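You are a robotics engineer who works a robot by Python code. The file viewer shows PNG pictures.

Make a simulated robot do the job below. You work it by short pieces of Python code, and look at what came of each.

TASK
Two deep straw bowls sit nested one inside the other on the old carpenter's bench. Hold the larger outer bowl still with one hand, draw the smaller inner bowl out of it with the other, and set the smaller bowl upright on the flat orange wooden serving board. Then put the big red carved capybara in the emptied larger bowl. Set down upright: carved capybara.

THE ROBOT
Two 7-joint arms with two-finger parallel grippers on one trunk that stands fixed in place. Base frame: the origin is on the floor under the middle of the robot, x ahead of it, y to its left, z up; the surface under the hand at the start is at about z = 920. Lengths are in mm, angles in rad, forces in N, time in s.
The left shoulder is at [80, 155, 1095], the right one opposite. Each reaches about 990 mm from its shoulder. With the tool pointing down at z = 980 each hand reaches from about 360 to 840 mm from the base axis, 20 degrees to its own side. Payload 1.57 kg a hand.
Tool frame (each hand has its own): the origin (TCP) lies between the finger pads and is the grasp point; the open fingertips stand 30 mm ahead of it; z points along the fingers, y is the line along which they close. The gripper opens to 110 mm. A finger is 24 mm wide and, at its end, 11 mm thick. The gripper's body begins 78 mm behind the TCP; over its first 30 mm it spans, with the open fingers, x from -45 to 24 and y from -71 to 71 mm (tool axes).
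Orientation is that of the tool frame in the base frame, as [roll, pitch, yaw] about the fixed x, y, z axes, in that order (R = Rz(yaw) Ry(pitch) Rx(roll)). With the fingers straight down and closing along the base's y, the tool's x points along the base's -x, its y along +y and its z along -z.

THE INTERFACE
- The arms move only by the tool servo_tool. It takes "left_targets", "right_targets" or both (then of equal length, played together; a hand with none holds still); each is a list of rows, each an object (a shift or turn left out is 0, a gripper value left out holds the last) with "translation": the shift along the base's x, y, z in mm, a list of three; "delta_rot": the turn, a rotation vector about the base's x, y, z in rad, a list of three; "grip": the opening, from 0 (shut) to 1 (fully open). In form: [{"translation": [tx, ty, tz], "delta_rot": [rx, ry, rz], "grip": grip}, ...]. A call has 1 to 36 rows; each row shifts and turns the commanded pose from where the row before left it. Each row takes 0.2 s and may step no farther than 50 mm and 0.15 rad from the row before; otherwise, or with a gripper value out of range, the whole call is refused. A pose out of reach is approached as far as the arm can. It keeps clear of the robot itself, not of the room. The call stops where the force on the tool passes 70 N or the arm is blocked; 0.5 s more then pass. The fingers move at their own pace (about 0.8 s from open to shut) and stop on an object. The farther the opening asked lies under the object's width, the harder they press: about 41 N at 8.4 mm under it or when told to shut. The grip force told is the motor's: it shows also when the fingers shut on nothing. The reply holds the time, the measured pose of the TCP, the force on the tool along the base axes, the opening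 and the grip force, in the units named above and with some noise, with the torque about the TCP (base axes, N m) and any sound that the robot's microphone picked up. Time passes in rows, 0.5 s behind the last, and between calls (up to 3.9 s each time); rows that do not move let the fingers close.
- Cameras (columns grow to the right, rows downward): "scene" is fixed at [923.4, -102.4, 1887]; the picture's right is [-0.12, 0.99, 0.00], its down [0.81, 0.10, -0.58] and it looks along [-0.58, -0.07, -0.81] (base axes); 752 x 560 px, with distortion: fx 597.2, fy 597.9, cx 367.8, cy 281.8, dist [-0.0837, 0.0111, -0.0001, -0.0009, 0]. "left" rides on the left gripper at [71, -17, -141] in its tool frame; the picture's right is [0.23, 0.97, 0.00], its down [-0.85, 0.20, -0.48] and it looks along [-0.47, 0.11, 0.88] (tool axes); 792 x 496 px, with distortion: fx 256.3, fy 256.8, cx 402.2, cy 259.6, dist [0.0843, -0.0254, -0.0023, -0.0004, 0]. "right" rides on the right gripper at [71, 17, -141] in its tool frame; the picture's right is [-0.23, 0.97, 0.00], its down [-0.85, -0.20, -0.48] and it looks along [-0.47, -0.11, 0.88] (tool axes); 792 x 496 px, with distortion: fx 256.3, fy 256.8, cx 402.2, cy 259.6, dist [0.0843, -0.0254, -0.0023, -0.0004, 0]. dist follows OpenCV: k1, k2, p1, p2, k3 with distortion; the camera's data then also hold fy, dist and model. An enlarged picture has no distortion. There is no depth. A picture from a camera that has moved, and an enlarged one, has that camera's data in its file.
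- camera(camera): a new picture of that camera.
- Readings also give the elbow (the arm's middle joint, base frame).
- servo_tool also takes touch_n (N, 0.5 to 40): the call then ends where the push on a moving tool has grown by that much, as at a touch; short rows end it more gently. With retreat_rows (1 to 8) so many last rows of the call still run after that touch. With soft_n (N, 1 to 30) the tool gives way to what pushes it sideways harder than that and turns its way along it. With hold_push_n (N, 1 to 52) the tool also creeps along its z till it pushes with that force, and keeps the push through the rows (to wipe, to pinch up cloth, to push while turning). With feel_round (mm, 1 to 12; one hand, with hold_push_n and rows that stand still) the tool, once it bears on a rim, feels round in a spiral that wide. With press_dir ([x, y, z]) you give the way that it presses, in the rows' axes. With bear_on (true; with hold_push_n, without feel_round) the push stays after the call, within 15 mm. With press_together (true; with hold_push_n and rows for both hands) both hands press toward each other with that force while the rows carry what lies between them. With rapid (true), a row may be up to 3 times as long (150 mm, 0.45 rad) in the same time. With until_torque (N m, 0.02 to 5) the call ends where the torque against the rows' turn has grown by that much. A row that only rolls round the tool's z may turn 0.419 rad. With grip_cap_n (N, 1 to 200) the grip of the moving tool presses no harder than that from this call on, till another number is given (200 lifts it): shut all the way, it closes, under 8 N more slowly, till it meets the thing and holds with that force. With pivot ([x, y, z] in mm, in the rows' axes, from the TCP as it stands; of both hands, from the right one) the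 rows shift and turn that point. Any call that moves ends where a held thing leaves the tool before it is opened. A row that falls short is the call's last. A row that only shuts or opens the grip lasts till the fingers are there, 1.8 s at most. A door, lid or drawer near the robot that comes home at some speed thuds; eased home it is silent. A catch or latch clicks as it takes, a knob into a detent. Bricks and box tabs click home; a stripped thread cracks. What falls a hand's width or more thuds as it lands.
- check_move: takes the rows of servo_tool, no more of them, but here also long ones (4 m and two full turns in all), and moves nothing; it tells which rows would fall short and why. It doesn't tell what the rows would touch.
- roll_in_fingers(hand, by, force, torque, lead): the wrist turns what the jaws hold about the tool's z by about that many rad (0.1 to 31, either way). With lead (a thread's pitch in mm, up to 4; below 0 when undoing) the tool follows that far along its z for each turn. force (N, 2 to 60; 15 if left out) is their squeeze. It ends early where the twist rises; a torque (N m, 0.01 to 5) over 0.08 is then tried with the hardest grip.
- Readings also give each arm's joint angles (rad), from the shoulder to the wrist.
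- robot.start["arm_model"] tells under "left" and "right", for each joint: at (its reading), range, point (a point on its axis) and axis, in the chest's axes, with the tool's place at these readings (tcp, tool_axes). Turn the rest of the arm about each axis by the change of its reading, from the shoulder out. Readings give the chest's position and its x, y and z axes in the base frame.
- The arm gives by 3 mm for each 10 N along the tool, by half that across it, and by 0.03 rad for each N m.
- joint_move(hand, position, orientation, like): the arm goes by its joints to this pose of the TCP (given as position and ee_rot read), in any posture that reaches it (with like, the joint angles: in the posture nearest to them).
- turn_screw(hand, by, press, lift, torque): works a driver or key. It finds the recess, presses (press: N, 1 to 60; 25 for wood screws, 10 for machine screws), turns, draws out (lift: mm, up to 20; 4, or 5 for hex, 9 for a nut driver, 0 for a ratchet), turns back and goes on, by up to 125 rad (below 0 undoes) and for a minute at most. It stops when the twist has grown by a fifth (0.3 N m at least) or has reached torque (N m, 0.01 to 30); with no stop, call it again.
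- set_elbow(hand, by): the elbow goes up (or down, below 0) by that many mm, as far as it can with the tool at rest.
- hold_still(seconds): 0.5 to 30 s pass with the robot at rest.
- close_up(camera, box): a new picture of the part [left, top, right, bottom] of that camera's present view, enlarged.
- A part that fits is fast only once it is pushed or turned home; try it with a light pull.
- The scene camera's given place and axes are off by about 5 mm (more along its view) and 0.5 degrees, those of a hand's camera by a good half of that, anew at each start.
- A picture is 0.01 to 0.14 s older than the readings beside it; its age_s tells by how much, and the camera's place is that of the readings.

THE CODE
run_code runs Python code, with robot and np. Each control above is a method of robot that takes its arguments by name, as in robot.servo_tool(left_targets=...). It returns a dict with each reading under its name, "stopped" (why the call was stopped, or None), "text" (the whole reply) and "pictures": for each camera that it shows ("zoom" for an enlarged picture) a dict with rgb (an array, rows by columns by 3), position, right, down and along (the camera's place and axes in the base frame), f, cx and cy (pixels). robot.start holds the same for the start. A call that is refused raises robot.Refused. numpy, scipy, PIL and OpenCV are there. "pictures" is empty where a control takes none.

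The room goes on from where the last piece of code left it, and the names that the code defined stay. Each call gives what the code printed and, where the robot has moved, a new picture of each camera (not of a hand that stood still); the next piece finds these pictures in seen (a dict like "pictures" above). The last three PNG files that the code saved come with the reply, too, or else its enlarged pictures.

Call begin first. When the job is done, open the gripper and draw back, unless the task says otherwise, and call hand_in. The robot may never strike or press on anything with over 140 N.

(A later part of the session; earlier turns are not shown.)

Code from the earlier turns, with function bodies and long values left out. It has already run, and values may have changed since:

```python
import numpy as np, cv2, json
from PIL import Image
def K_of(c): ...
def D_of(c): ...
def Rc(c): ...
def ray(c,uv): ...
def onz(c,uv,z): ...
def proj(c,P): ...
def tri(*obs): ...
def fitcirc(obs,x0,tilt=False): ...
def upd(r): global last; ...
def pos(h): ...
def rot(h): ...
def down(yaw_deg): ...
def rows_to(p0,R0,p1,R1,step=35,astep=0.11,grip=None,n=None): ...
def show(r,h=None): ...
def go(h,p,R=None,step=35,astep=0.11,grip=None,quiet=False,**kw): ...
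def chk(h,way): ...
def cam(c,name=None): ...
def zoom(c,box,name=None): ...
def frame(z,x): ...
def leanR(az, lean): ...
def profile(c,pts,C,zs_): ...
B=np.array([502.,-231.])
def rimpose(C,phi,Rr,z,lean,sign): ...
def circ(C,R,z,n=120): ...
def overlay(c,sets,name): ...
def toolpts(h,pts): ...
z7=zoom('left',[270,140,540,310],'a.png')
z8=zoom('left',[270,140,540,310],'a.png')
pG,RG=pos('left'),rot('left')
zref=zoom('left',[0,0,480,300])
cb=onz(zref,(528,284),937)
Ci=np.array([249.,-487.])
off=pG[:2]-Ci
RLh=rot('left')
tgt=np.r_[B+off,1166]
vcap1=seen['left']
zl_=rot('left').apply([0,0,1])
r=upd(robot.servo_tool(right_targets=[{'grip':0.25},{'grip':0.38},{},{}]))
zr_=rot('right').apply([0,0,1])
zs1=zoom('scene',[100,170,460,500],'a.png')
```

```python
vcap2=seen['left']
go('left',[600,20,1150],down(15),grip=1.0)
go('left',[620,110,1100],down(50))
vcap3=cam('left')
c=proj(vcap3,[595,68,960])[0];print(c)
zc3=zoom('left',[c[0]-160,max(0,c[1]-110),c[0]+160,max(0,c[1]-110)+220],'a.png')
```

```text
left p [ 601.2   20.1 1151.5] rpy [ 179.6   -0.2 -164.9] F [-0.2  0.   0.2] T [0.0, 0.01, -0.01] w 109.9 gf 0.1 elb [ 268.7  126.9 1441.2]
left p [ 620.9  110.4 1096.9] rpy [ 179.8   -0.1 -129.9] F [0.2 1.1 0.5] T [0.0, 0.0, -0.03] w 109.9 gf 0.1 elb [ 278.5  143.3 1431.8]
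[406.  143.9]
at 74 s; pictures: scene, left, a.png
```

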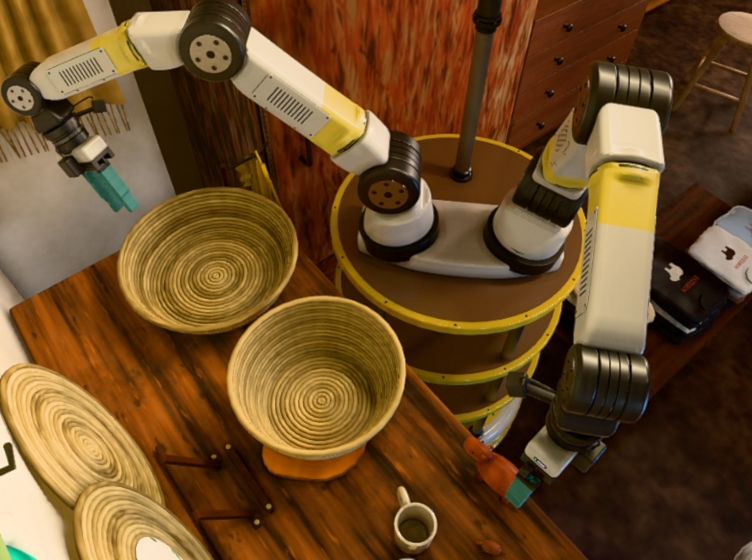

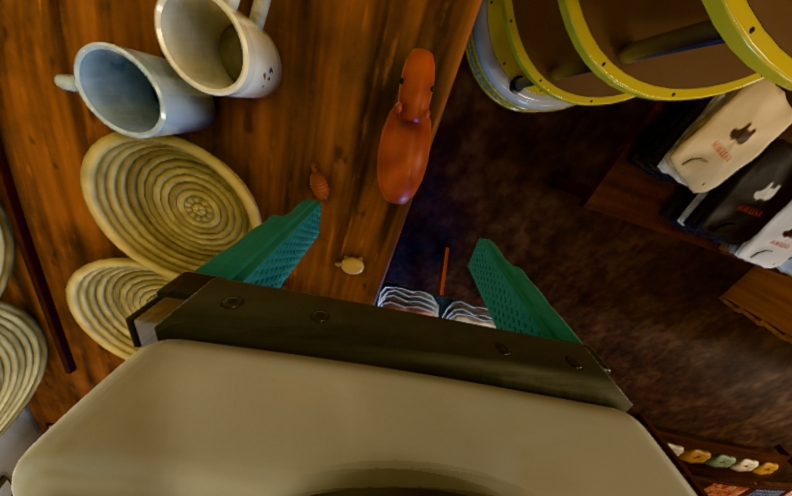

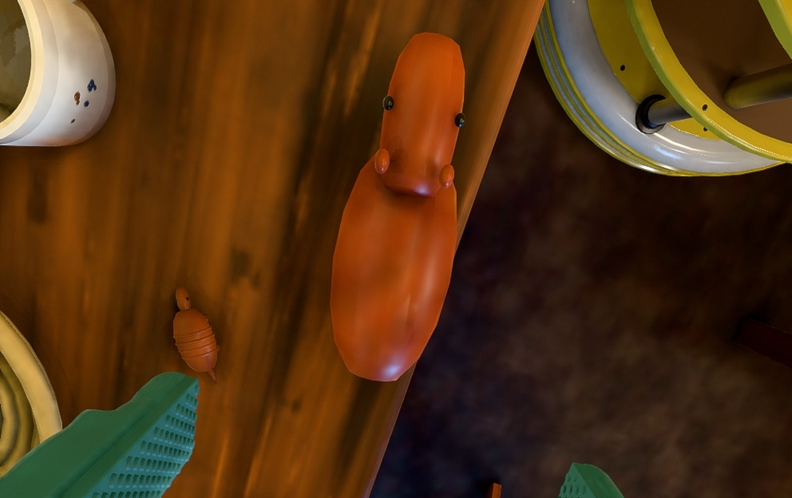

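```python
print('eyes',tri((zc3,(388,103)),(vcap1,(640,194))),tri((zc3,(460,120)),(vcap1,(673,158))))
print([onz(zc3,uv,965) for uv in [(332,290),(448,290),(343,210),(458,215),(380,381)]])
chk('left',[([560,150,1100],leanR(-90,25)),([510,150,1010],leanR(-42,55))])
```

```text
eyes (array([577.1,  25.3, 985.8]), [1.2, 1.2]) (array([557.1,  40.8, 985.4]), [0.9, 0.9])
[array([628.3,  71.6, 965. ]), array([584.2,  93.8, 965. ]), array([609.5,  46.9, 965. ]), array([568.9,  69.3, 965. ]), array([628., 116., 965.])]
every row is in reach
at 74 s; pictures: scene
```

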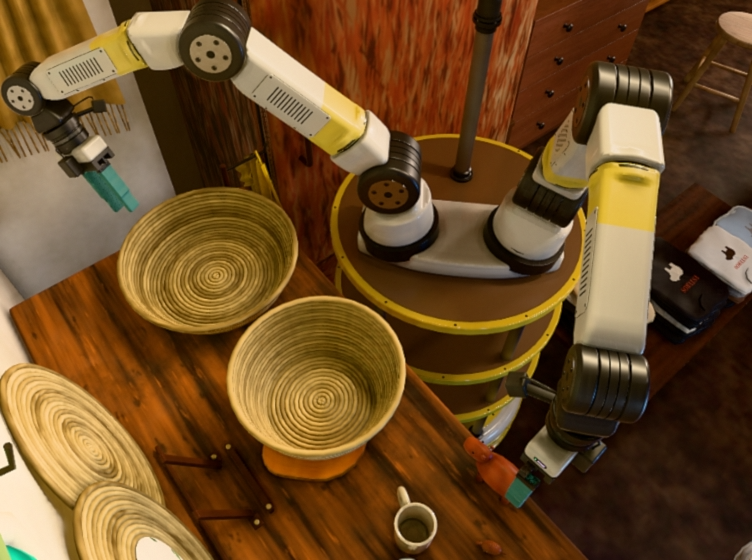

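```python
Rs=frame([0.44,-0.37,-0.82],[-0.63,0.52,-0.57])
chk('left',[([570,130,1100],down(0)),([530,135,1030],Rs)])
go('left',[570,130,1100],down(0))
go('left',[530,135,1030],Rs)
vcap4=cam('left')
c=proj(vcap4,[595,68,960])[0];print(c)
zc4=zoom('left',[c[0]-110,c[1]-70,c[0]+110,c[1]+70],'a.png')
```

```text
every row is in reach
left p [ 568.3  130.  1101.8] rpy [-179.9    0.2  179.8] F [ 0.  -0.4  0.1] T [-0.01, 0.01, 0.01] w 109.9 gf 0.0 elb [ 236.9  180.  1456.5]
left p [ 529.3  134.1 1030.7] rpy [-179.5   35.1  141.1] F [ 0.   0.1 -0.8] T [0.02, 0.02, -0.03] w 109.9 gf 0.1 elb [ 167.5  235.5 1472. ]
[386.5 232.8]
at 78 s; pictures: scene, left, a.png
```

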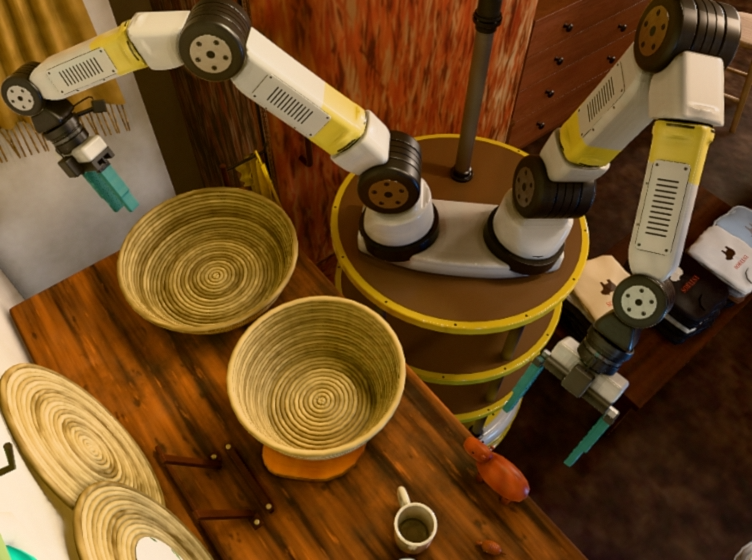

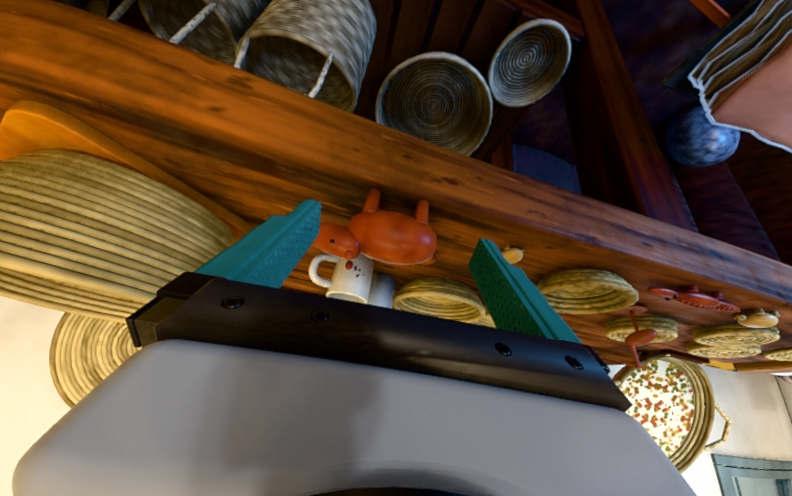

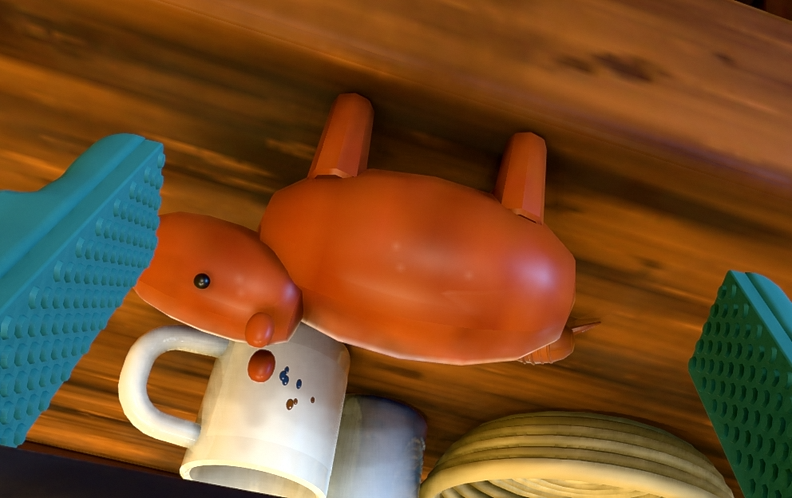

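```python
print('eye',tri((zc3,(460,120)),(zc4,(202,281))))
print('body',tri((zc3,(392,275)),(zc4,(420,266))))
ax=np.array([np.cos(np.radians(52)),np.sin(np.radians(52)),0]);nx=np.array([-ax[1],ax[0],0])
P0=np.array([602,76,960.])
def onplane(c,uv,P,n):
    o,d=ray(c,uv);return o+d*((P-o)@n)/(d@n)
for uv in [(420,172),(420,360),(260,230),(576,285)]:
    P=onplane(zc4,uv,P0,nx);print(uv,P,(P-P0)@ax)
for uv in [(353,97),(527,136)]:
    P=onplane(zc4,uv,P0+nx*14,nx);print('foot',P,(P-P0)@ax)
zz=zoom('left',[600,250,792,390],'a.png')
zz=zoom('left',[0,80,300,330],'b.png')
Image.open('b.png').rotate(180).save('b.png');Image.open('a.png').rotate(180).save('a.png')
```

```text
eye (array([556.9,  39.2, 989.3]), [1.8, 1.8])
body (array([601.4,  76. , 964. ]), [2.3, 2.3])
(420, 172) [597.2  69.8 930.1] -7.846820190067138
(420, 360) [603.3  77.7 993.2] 2.110918900406091
(260, 230) [571.3  36.7 962.4] -49.906044736892355
(576, 285) [629.3 110.9 958.7] 44.28171257558174
foot [571.3  59.5 919. ] -31.89347704421605
foot [604.3 101.6 919.1] 21.609578789729206
at 78 s; pictures: b.png, a.png
```

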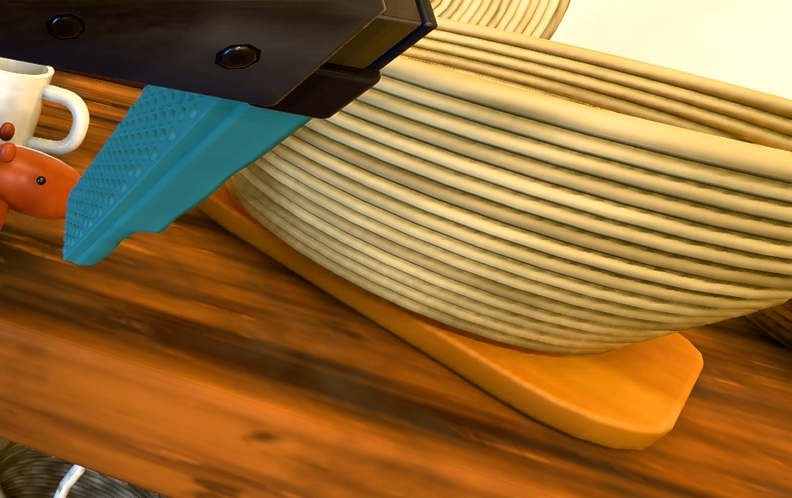

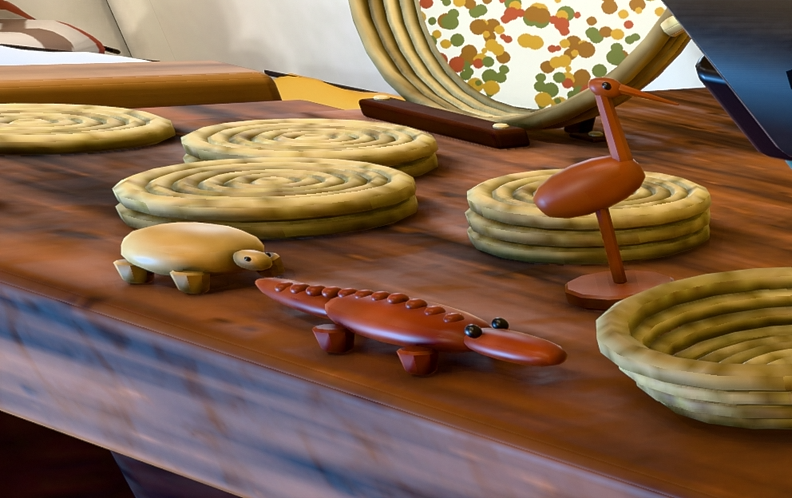

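```python
G=np.array([598.,71,965])
chk('left',[([480,220,1200],down(0)),([400,400,1230],down(20))])
chk('right',[([200,-620,1200],down(-15)),([420,-400,1230],down(0)),([560,-100,1200],down(35)),(G+[0,0,130],down(52)),(G,down(52)),(G+[0,0,220],down(52)),([480,-250,1185],down(25)),([248,-488,1150],down(0)),([248,-488,970],down(0))])
go('left',[480,220,1200],down(0))
go('left',[400,400,1230],down(20))
```

```text
every row is in reach
every row is in reach
left p [ 480.5  220.6 1198.9] rpy [-179.7    0.1  179.7] F [ 0.1 -0.4 -0.7] T [-0.02, 0.0, -0.02] w 109.9 gf 0.2 elb [ 130.2  219.4 1482.5]
left p [ 399.1  400.2 1230.3] rpy [-179.8    0.1 -160.1] F [-0.7  0.7 -0.5] T [0.01, -0.01, 0.0] w 109.9 gf 0.0 elb [  94.   230.6 1481.7]
at 83 s; pictures: scene, left
```

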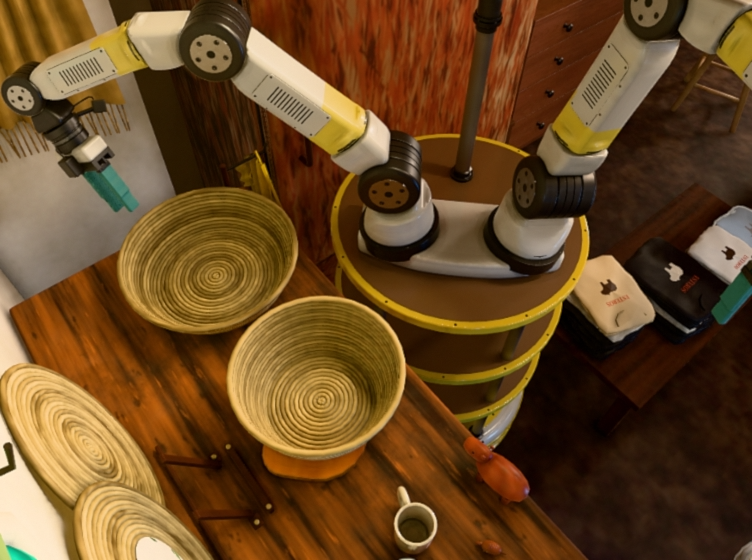

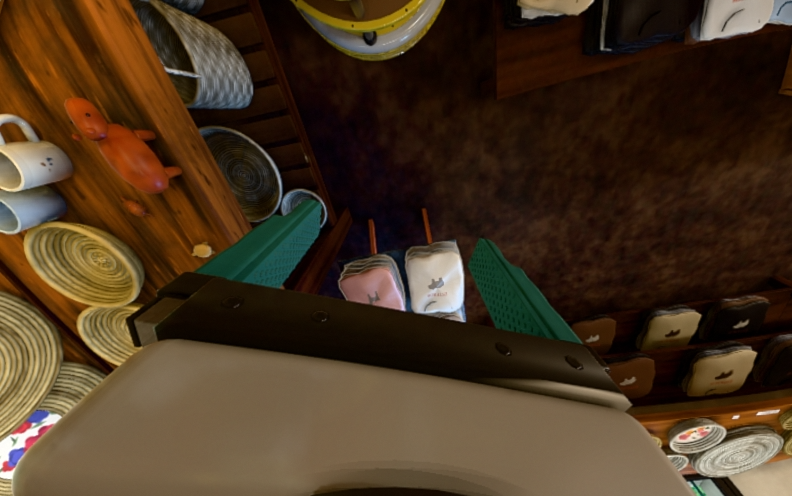

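```python
go('right',[220,-590,1190],down(-15))
go('right',[300,-490,1200],down(0),grip=0.8)
vb=cam('right')
go('right',[430,-370,1220],down(5))
go('right',[560,-100,1200],down(35))
go('right',G+[0,0,100],down(52))
vg=cam('right')
zg=zoom('right',[260,80,540,300])
overlay(zg,[(np.array([G+[0,0,-3]+ax*t for t in range(-80,61,10)]),(0,255,255)),(np.array([G+[0,0,-3]+nx*t for t in range(-40,41,5)]),(0,255,0))],'a.png')
```

```text
right p [ 220.5 -589.5 1189.6] rpy [-179.7    0.   165.1] F [-0.2  0.4  0.2] T [-0.02, 0.01, -0.01] w 41.7 gf 0.1 elb [  97.2 -261.4 1474.6]
right p [ 299.8 -490.2 1199.2] rpy [180.    0.  179.9] F [ 0.  -0.4 -0.1] T [0.03, 0.01, -0.01] w 88.2 gf 0.1 elb [  88.8 -211.5 1485.1]
right p [ 429.  -369.3 1221.2] rpy [-179.9   -0.1 -174.8] F [1.1 0.3 0.6] T [0.06, -0.02, 0.01] w 88.2 gf 0.0 elb [ 107.8 -223.8 1480.8]
right p [ 559.2 -100.5 1198. ] rpy [ 179.7    0.2 -145.2] F [ 0.8 -0.1 -0.9] T [0.0, 0.0, 0.02] w 88.2 gf 0.1 elb [ 241.6 -253.6 1442.5]
right p [ 600.1   72.2 1066.7] rpy [ 179.8   -0.1 -127.9] F [-0.3  0.6  1.6] T [-0.03, 0.01, 0.03] w 88.2 gf 0.0 elb [ 367.5 -188.4 1362.6]
at 93 s; pictures: scene, right, a.png
```

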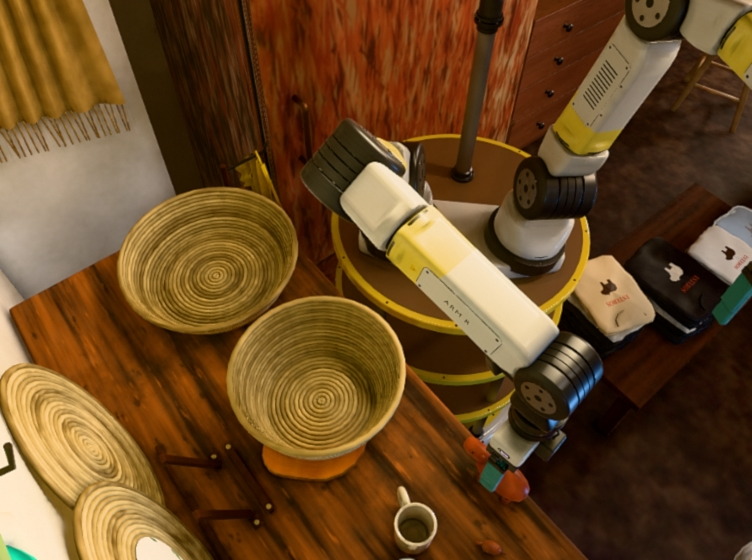

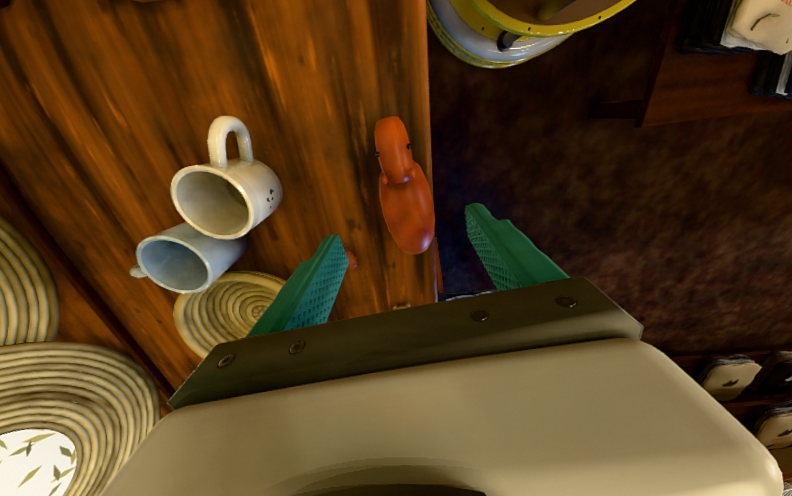

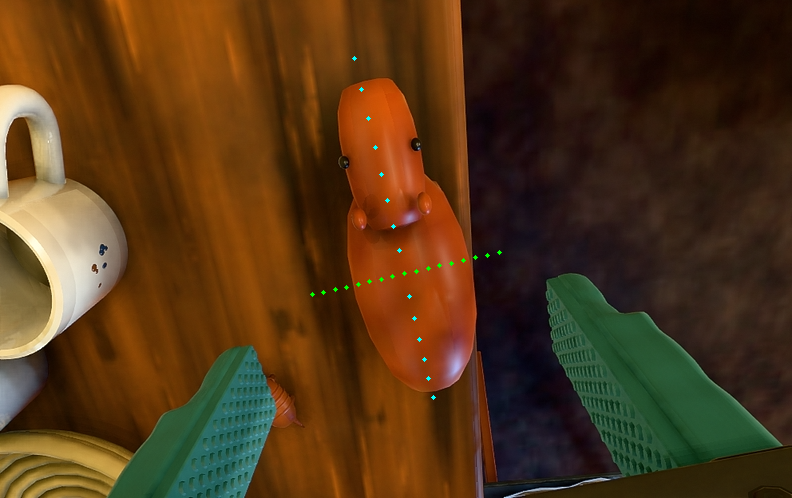

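```python
G2=G+nx*2+ax*2
go('right',G2+[0,0,55],down(52.5),step=15)
go('right',G2+[0,0,0],down(52.5),step=5,touch_n=3)
za=zoom('right',[260,130,540,330],'a.png')
r=upd(robot.servo_tool(right_targets=[{'grip':0.6}]+[{}]*2,grip_cap_n=10));show(r,'right')
r=upd(robot.servo_tool(right_targets=[{'grip':0.0}]+[{}]*4,grip_cap_n=10));show(r,'right')
r=upd(robot.servo_tool(right_targets=[{'grip':0.0}]+[{}]*3,grip_cap_n=22));show(r,'right')
zb_=zoom('right',[260,130,540,330],'b.png')
```

```text
right p [ 597.7   72.2 1020.5] rpy [-179.5    0.1 -127.3] F [-0.5  0.8  0.4] T [0.0, -0.01, 0.02] w 88.2 gf 0.0 elb [ 373.8 -186.8 1354.8]
right p [596.7  72.5 966.1] rpy [ 179.8    0.  -127.2] F [-0.9 -0.3  0.2] T [0.02, -0.02, -0.03] w 88.2 gf 0.1 elb [ 391.1 -182.6 1335.8]
right p [597.2  72.5 966.2] rpy [ 179.9   -0.3 -127.3] F [0.3 0.8 0.4] T [-0.01, 0.01, 0.0] w 67.1 gf 0.0 elb [ 392.8 -183.1 1336. ]
right p [597.2  72.6 965.8] rpy [ 179.8    0.1 -127.7] F [-0.7  0.5 -0.8] T [-0.03, 0.0, 0.02] w 7.3 gf 0.1 elb [ 391.  -183.2 1334.2]
right p [597.1  73.5 964. ] rpy [ 179.8    0.  -127.7] F [ 1.   0.9 -0.2] T [0.01, -0.02, 0.04] w 0.1 gf 0.1 elb [ 391.  -183.2 1334.2]
at 105 s; pictures: scene, right, a.png, b.png
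```

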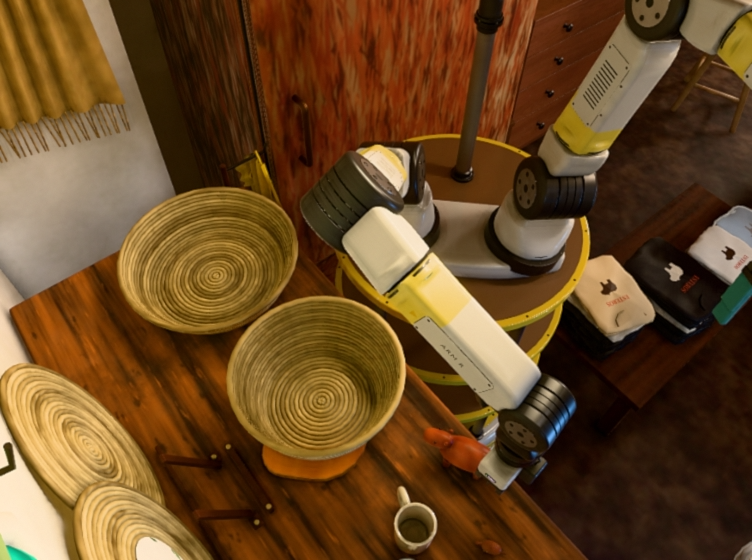

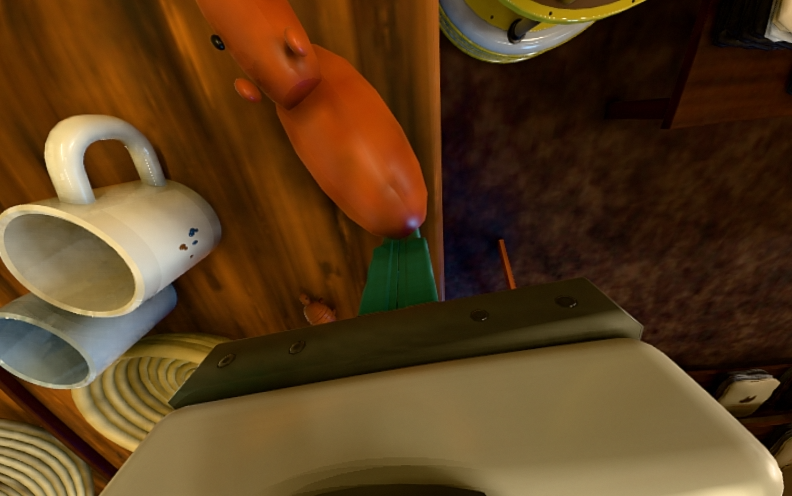

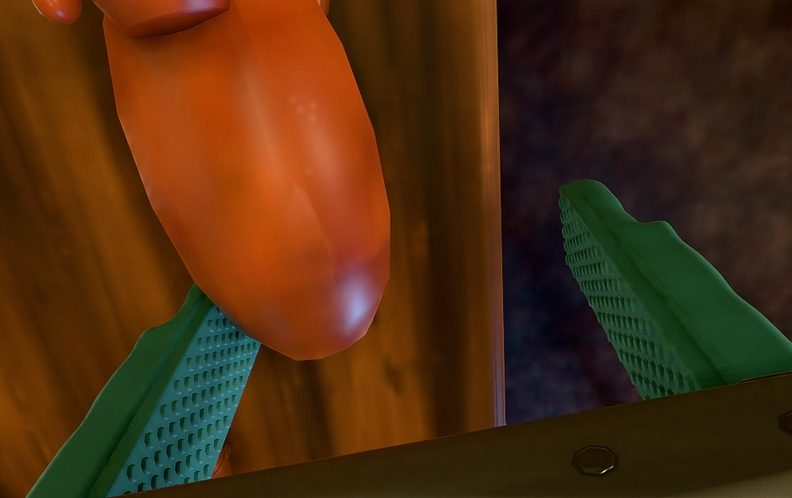

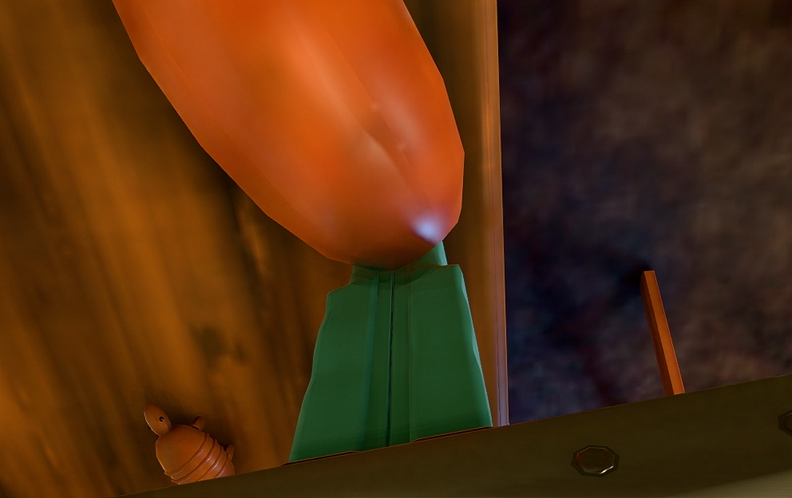

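```python
print('TCP in za',proj(za,G2), 'body then',onz(za,(250,150),962))
go('right',pos('right')+ax*15,step=5)
go('right',pos('right')+[0,0,110],step=20)
go('right',[570,30,1085],down(40),grip=0.85)
vg=cam('right')
zg=zoom('right',[240,60,540,290],'a.png')
zsc=zoom('scene',[370,370,570,520],'b.png')
```

```text
TCP in za [[396.2 309.9]] body then [588.8  24.9 962. ]
right p [607.6  85.4 962.9] rpy [ 179.8    0.  -127.7] F [-0.7 -0.2 -0.9] T [0.02, -0.01, 0.01] w 0.1 gf 0.2 elb [ 400.4 -171.9 1325. ]
right p [ 607.7   86.2 1073.2] rpy [ 179.8    0.  -127.7] F [ 0.7  0.  -0.2] T [-0.01, 0.0, 0.01] w 0.1 gf 0.1 elb [ 370.2 -168.4 1358.7]
right p [ 568.2   27.4 1085.4] rpy [ 180.     0.  -139.9] F [ 0.  -0.5  0.6] T [-0.01, -0.03, -0.04] w 93.5 gf 0.0 elb [ 322.1 -214.8 1400.1]
at 109 s; pictures: scene, right, a.png, b.png
```

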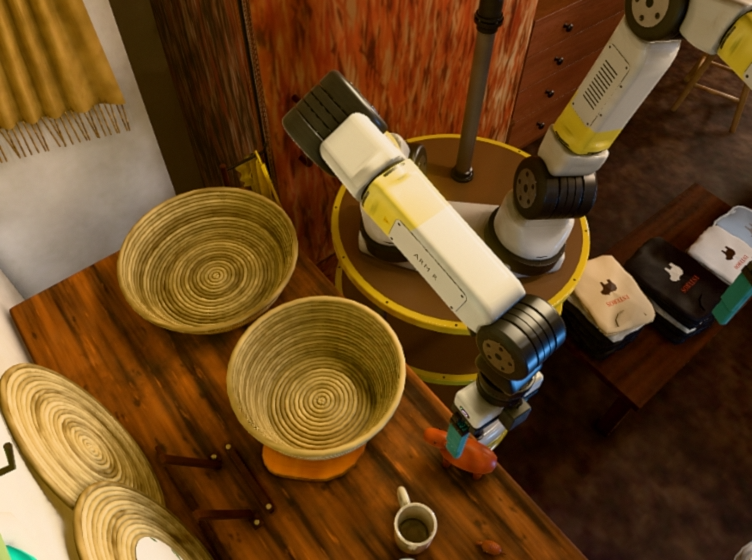

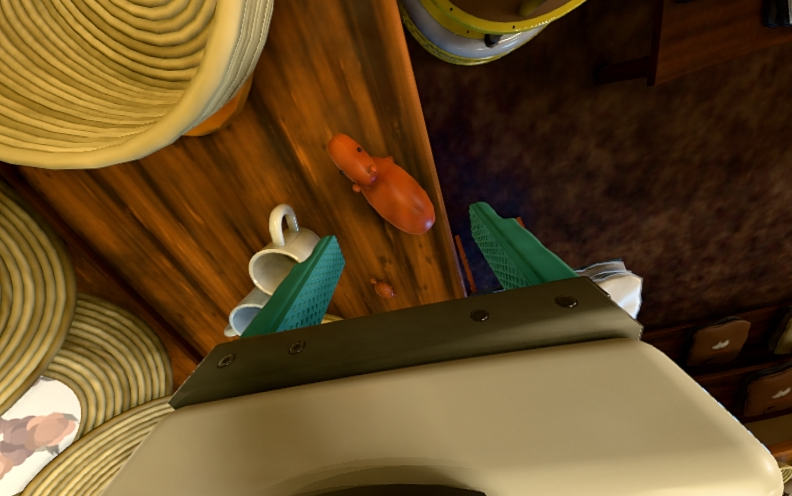

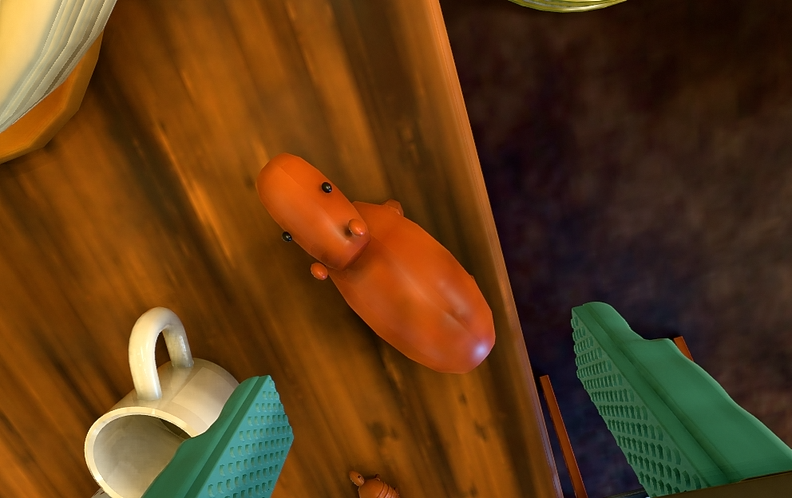

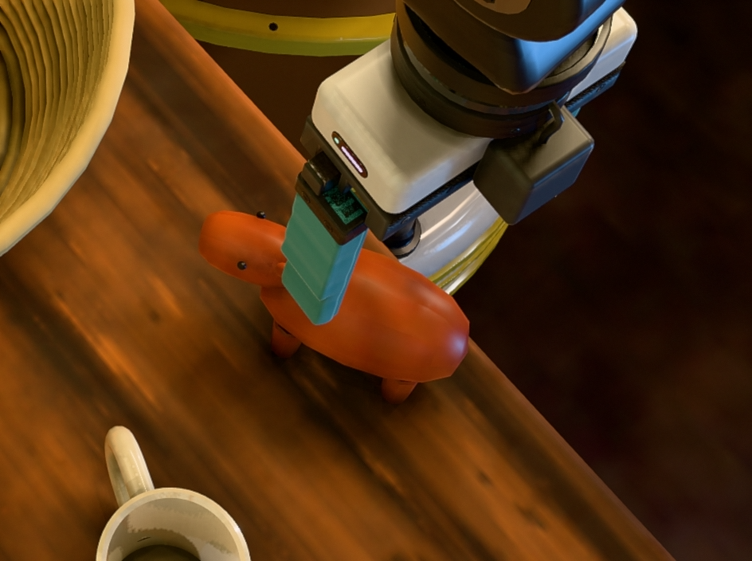

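```python
e1=onz(zg,(287,237),987);e2=onz(zg,(326,188),987);print(e1,e2,np.linalg.norm(e1-e2))
print(tri((zg,(287,237)),(zsc,(242,265))),tri((zg,(326,188)),(zsc,(261,215))))
bc=onz(zg,(408,288),962);em=(e1+e2)/2
d=bc-em;yaw=np.degrees(np.arctan2(d[1],d[0]));print(bc,yaw,np.linalg.norm(d[:2]))
print(onz(zsc,(286,353),920),onz(zsc,(396,395),920))
ax=np.array([np.cos(np.radians(yaw)),np.sin(np.radians(yaw)),0]);nx=np.array([-ax[1],ax[0],0])
G=np.r_[(em+ax*50)[:2],965];print(G)
go('right',G+[0,0,80],down(yaw),step=20)
zg=zoom('right',[260,80,540,300])
overlay(zg,[(np.array([G+[0,0,-3]+ax*t for t in range(-80,61,10)]),(0,255,255)),(np.array([G+[0,0,-3]+nx*t for t in range(-40,41,5)]),(0,255,0))],'a.png')
```

```text
[566.1 -33.  987. ] [542.1 -26.1 987. ] 24.997441540859917
(array([569.2, -36.3, 973.1]), [1.7, 1.7]) (array([544.3, -29.1, 970.6]), [1.6, 1.6])
[568.6  21.9 962. ] 74.2224133090753 53.400584113832586
[586.8 -12.3 920. ] [599.7  37.3 920. ]
[567.7  18.6 965. ]
right p [ 568.8   19.2 1045.2] rpy [ 180.    -0.1 -105.9] F [-0.4 -0.6 -0.7] T [-0.01, 0.02, -0.02] w 93.5 gf 0.1 elb [ 344.5 -238.5 1377.8]
at 111 s; pictures: scene, right, a.png
```

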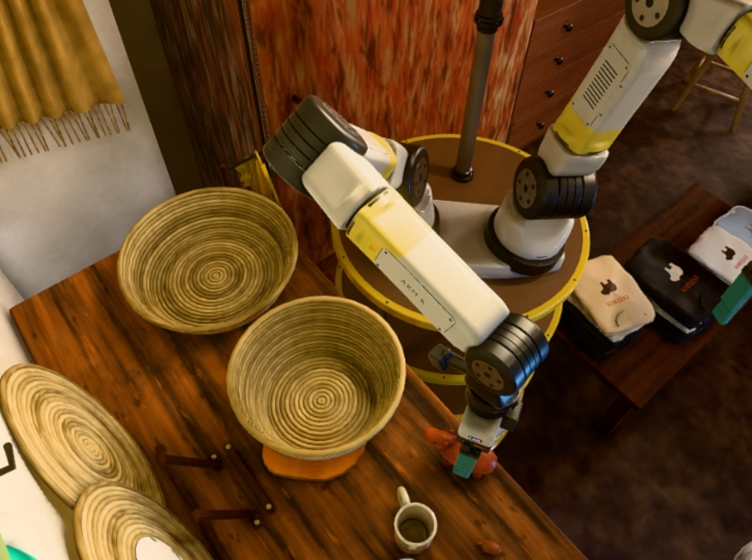

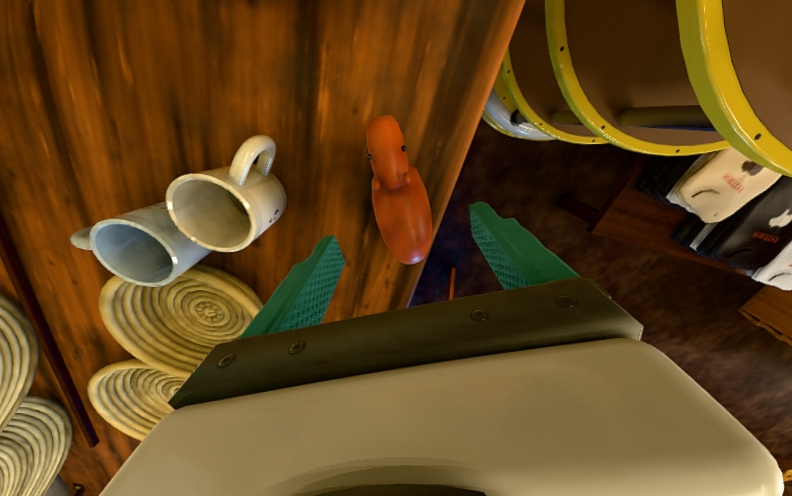

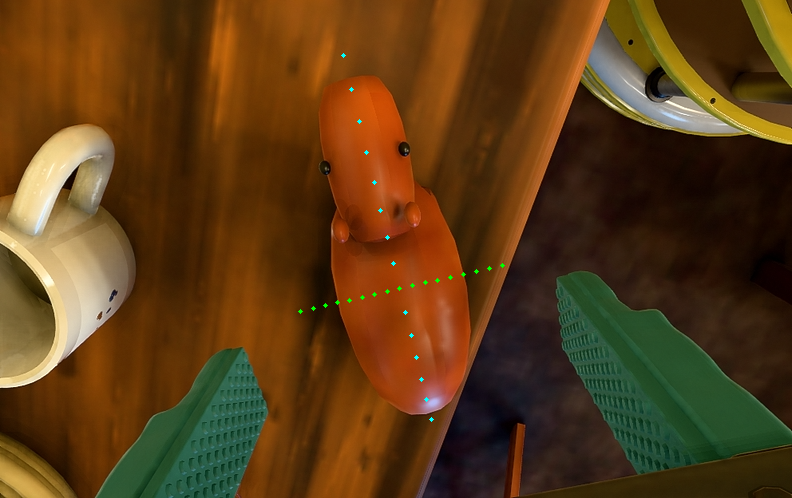

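```python
G2=G+nx*1+ax*1
ims=[]
for dz in (55,30,0):
    go('right',G2+[0,0,dz],down(yaw),step=5,touch_n=3)
    z_=zoom('right',[240,110,560,330])
    overlay(z_,[(np.array([G+[0,0,-3]+ax*t for t in range(-80,61,10)]),(0,255,255)),(np.array([G+[0,0,-3]+nx*t for t in range(-40,41,5)]),(0,255,0))],f'd{dz}.png')
```

```text
right p [ 567.3   22.  1020.2] rpy [ 179.9    0.1 -105.6] F [-1.7 -1.   0.6] T [-0.02, 0.03, -0.01] w 93.5 gf 0.1 elb [ 352.1 -240.6 1371.6]
right p [565.2  18.  994.5] rpy [ 179.9    0.1 -105.6] F [ 0.2 -0.5  0.1] T [0.0, 0.0, -0.03] w 93.5 gf 0.0 elb [ 355.9 -237.  1363.9]
right p [569.1  19.4 966. ] rpy [-179.6   -0.3 -105.9] F [ 0.9 -0.4 -0.5] T [-0.01, 0.01, 0.0] w 93.5 gf 0.0 elb [ 369.  -236.5 1353.2]
at 116 s; pictures: scene, right, d55.png, d30.png, d0.png
```

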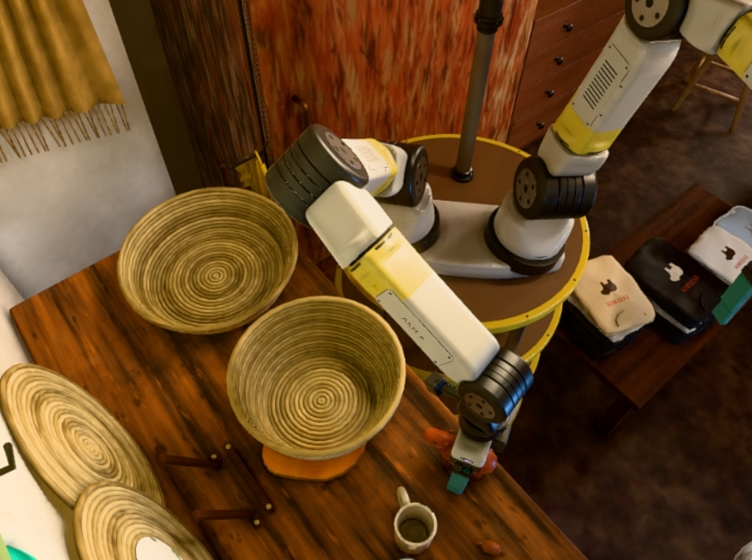

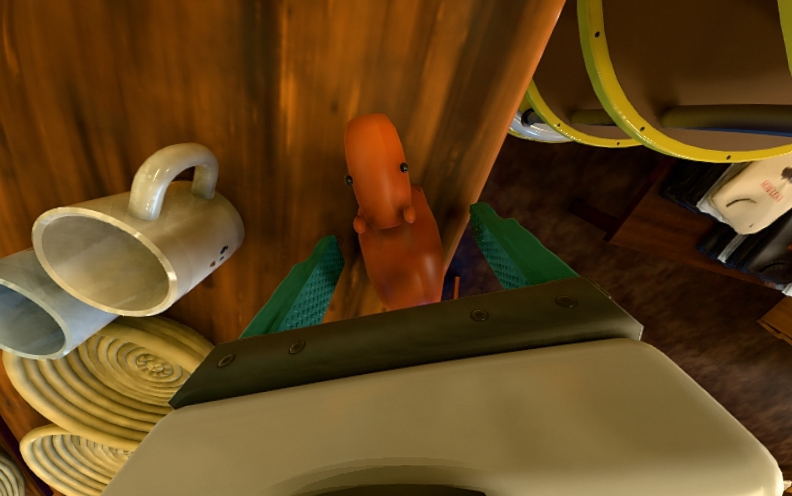

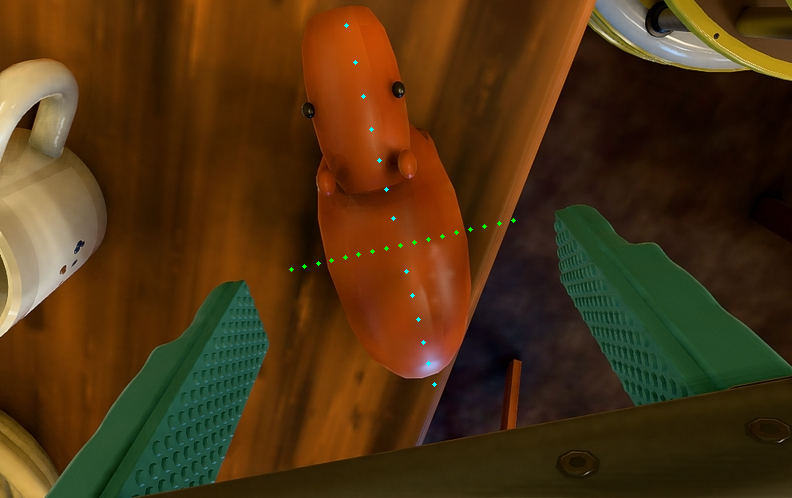

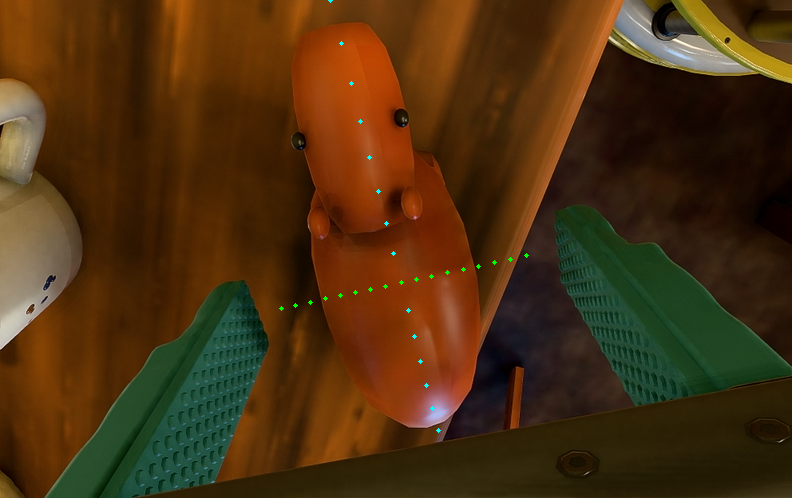

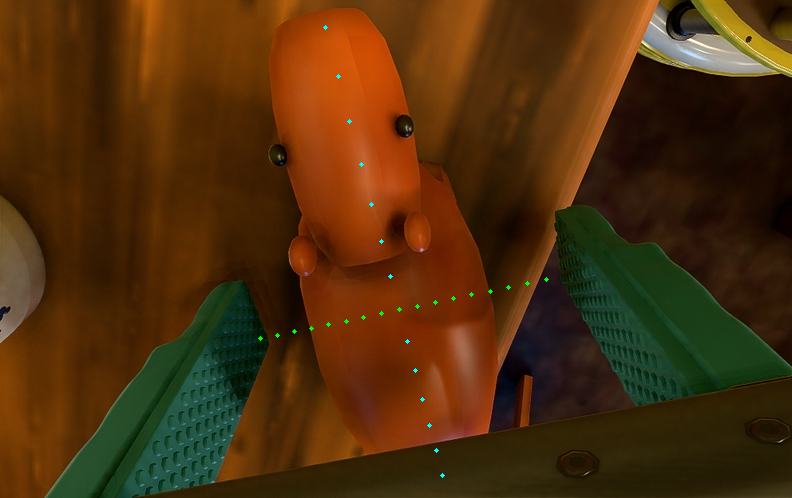

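```python
r=upd(robot.servo_tool(right_targets=[{'grip':0.62}]+[{}]*2,grip_cap_n=10));show(r,'right')
r=upd(robot.servo_tool(right_targets=[{'grip':0.3}]+[{}]*4,grip_cap_n=10));show(r,'right')
if r['right_gripper_width']>40:
    r=upd(robot.servo_tool(right_targets=[{'grip':0.0}]+[{}]*3,grip_cap_n=25));show(r,'right')
    zgrip=zoom('right',[240,110,560,330],'a.png'); pGc=pos('right')
    r=upd(robot.servo_tool(right_targets=[{'translation':[0,0,5]}]*5+[{}]*4));show(r,'right')
zb_=zoom('right',[240,110,560,330],'b.png')
```

```text
right p [568.9  19.3 965.9] rpy [-179.5    0.1 -105.9] F [ 0.7 -1.  -0.1] T [-0.01, 0.0, -0.04] w 69.6 gf 0.1 elb [ 365.4 -233.2 1351. ]
right p [568.6  19.3 966. ] rpy [-179.6   -0.2 -105.9] F [0.4 0.4 0.3] T [0.01, 0.0, 0.0] w 49.1 gf 9.7 elb [ 364.8 -231.6 1352.3]
right p [568.7  19.8 965.9] rpy [-179.6   -0.2 -105.9] F [ 0.4 -0.5 -0.8] T [0.04, 0.04, -0.02] w 48.8 gf 23.1 elb [ 369.1 -230.5 1354.9]
right p [567.6  20.3 991.7] rpy [-179.6   -0.2 -105.9] F [ 0.8  0.2 -1. ] T [-0.01, 0.02, 0.01] w 48.8 gf 23.3 elb [ 360.3 -235.7 1360.7]
at 126 s; pictures: scene, right, a.png, b.png
```

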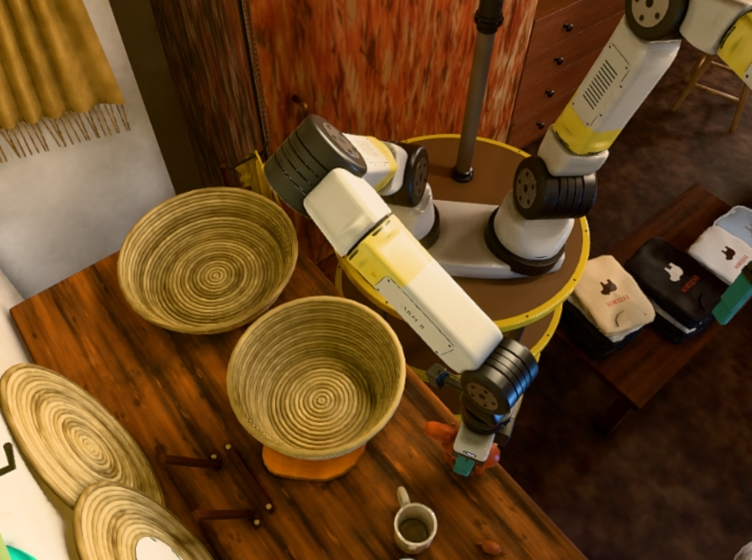

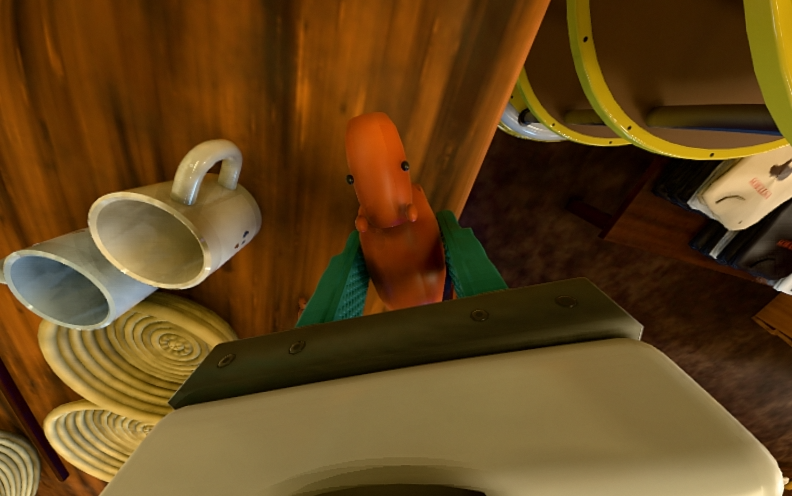

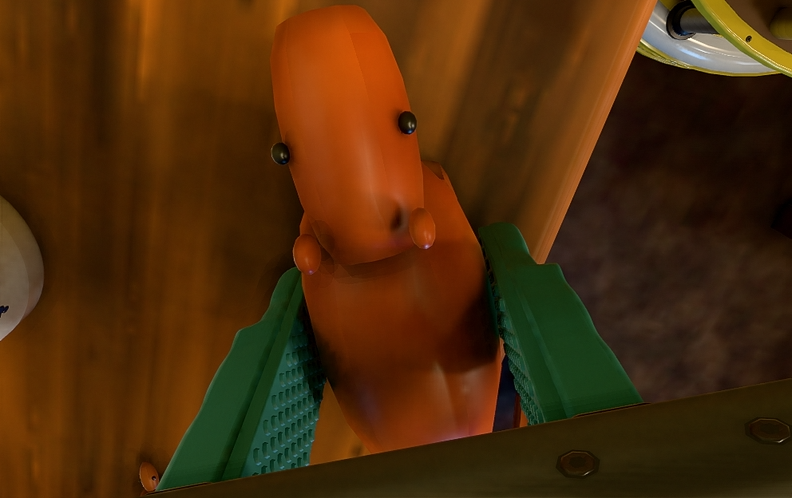

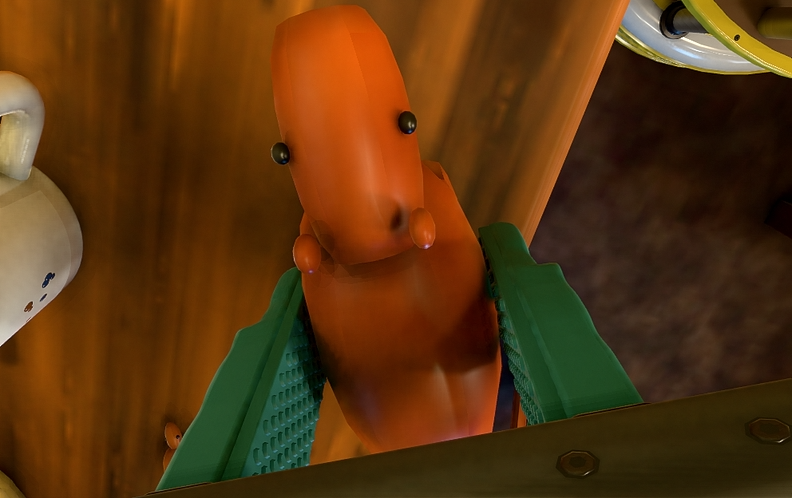

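```python
go('right',[568,20,1170],down(yaw),step=25)
go('right',[450,-280,1175],down(35),step=25)
go('right',[252,-487,1150],down(0),step=25)
go('right',[252,-488,1040],down(0),step=15)
zb_=zoom('right',[240,110,560,330],'b.png')
zs2=zoom('scene',[100,160,320,350],'a.png')
```

```text
right p [ 567.1   20.2 1170.3] rpy [-179.9    0.2 -105.9] F [ 0.3 -0.5 -1.3] T [-0.03, 0.01, 0.03] w 48.8 gf 23.6 elb [ 309.4 -223.7 1406.7]
right p [ 450.  -280.4 1175.2] rpy [ 180.    -0.2 -144.8] F [ 0.4 -0.6 -1.2] T [-0.01, -0.01, 0.0] w 48.8 gf 23.6 elb [ 109.5 -216.5 1483.5]
right p [ 252.  -485.6 1149.1] rpy [-179.8   -0.2 -180. ] F [-0.4  0.1 -0.9] T [-0.02, 0.01, -0.02] w 48.8 gf 23.0 elb [  88.4 -191.  1482.7]
right p [ 252.5 -488.8 1040.9] rpy [ 179.6    0.3 -180. ] F [ 0.1 -0.4 -0.4] T [-0.03, -0.01, 0.02] w 48.8 gf 23.4 elb [  94.9 -241.3 1478.4]
at 137 s; pictures: scene, right, b.png, a.png
```

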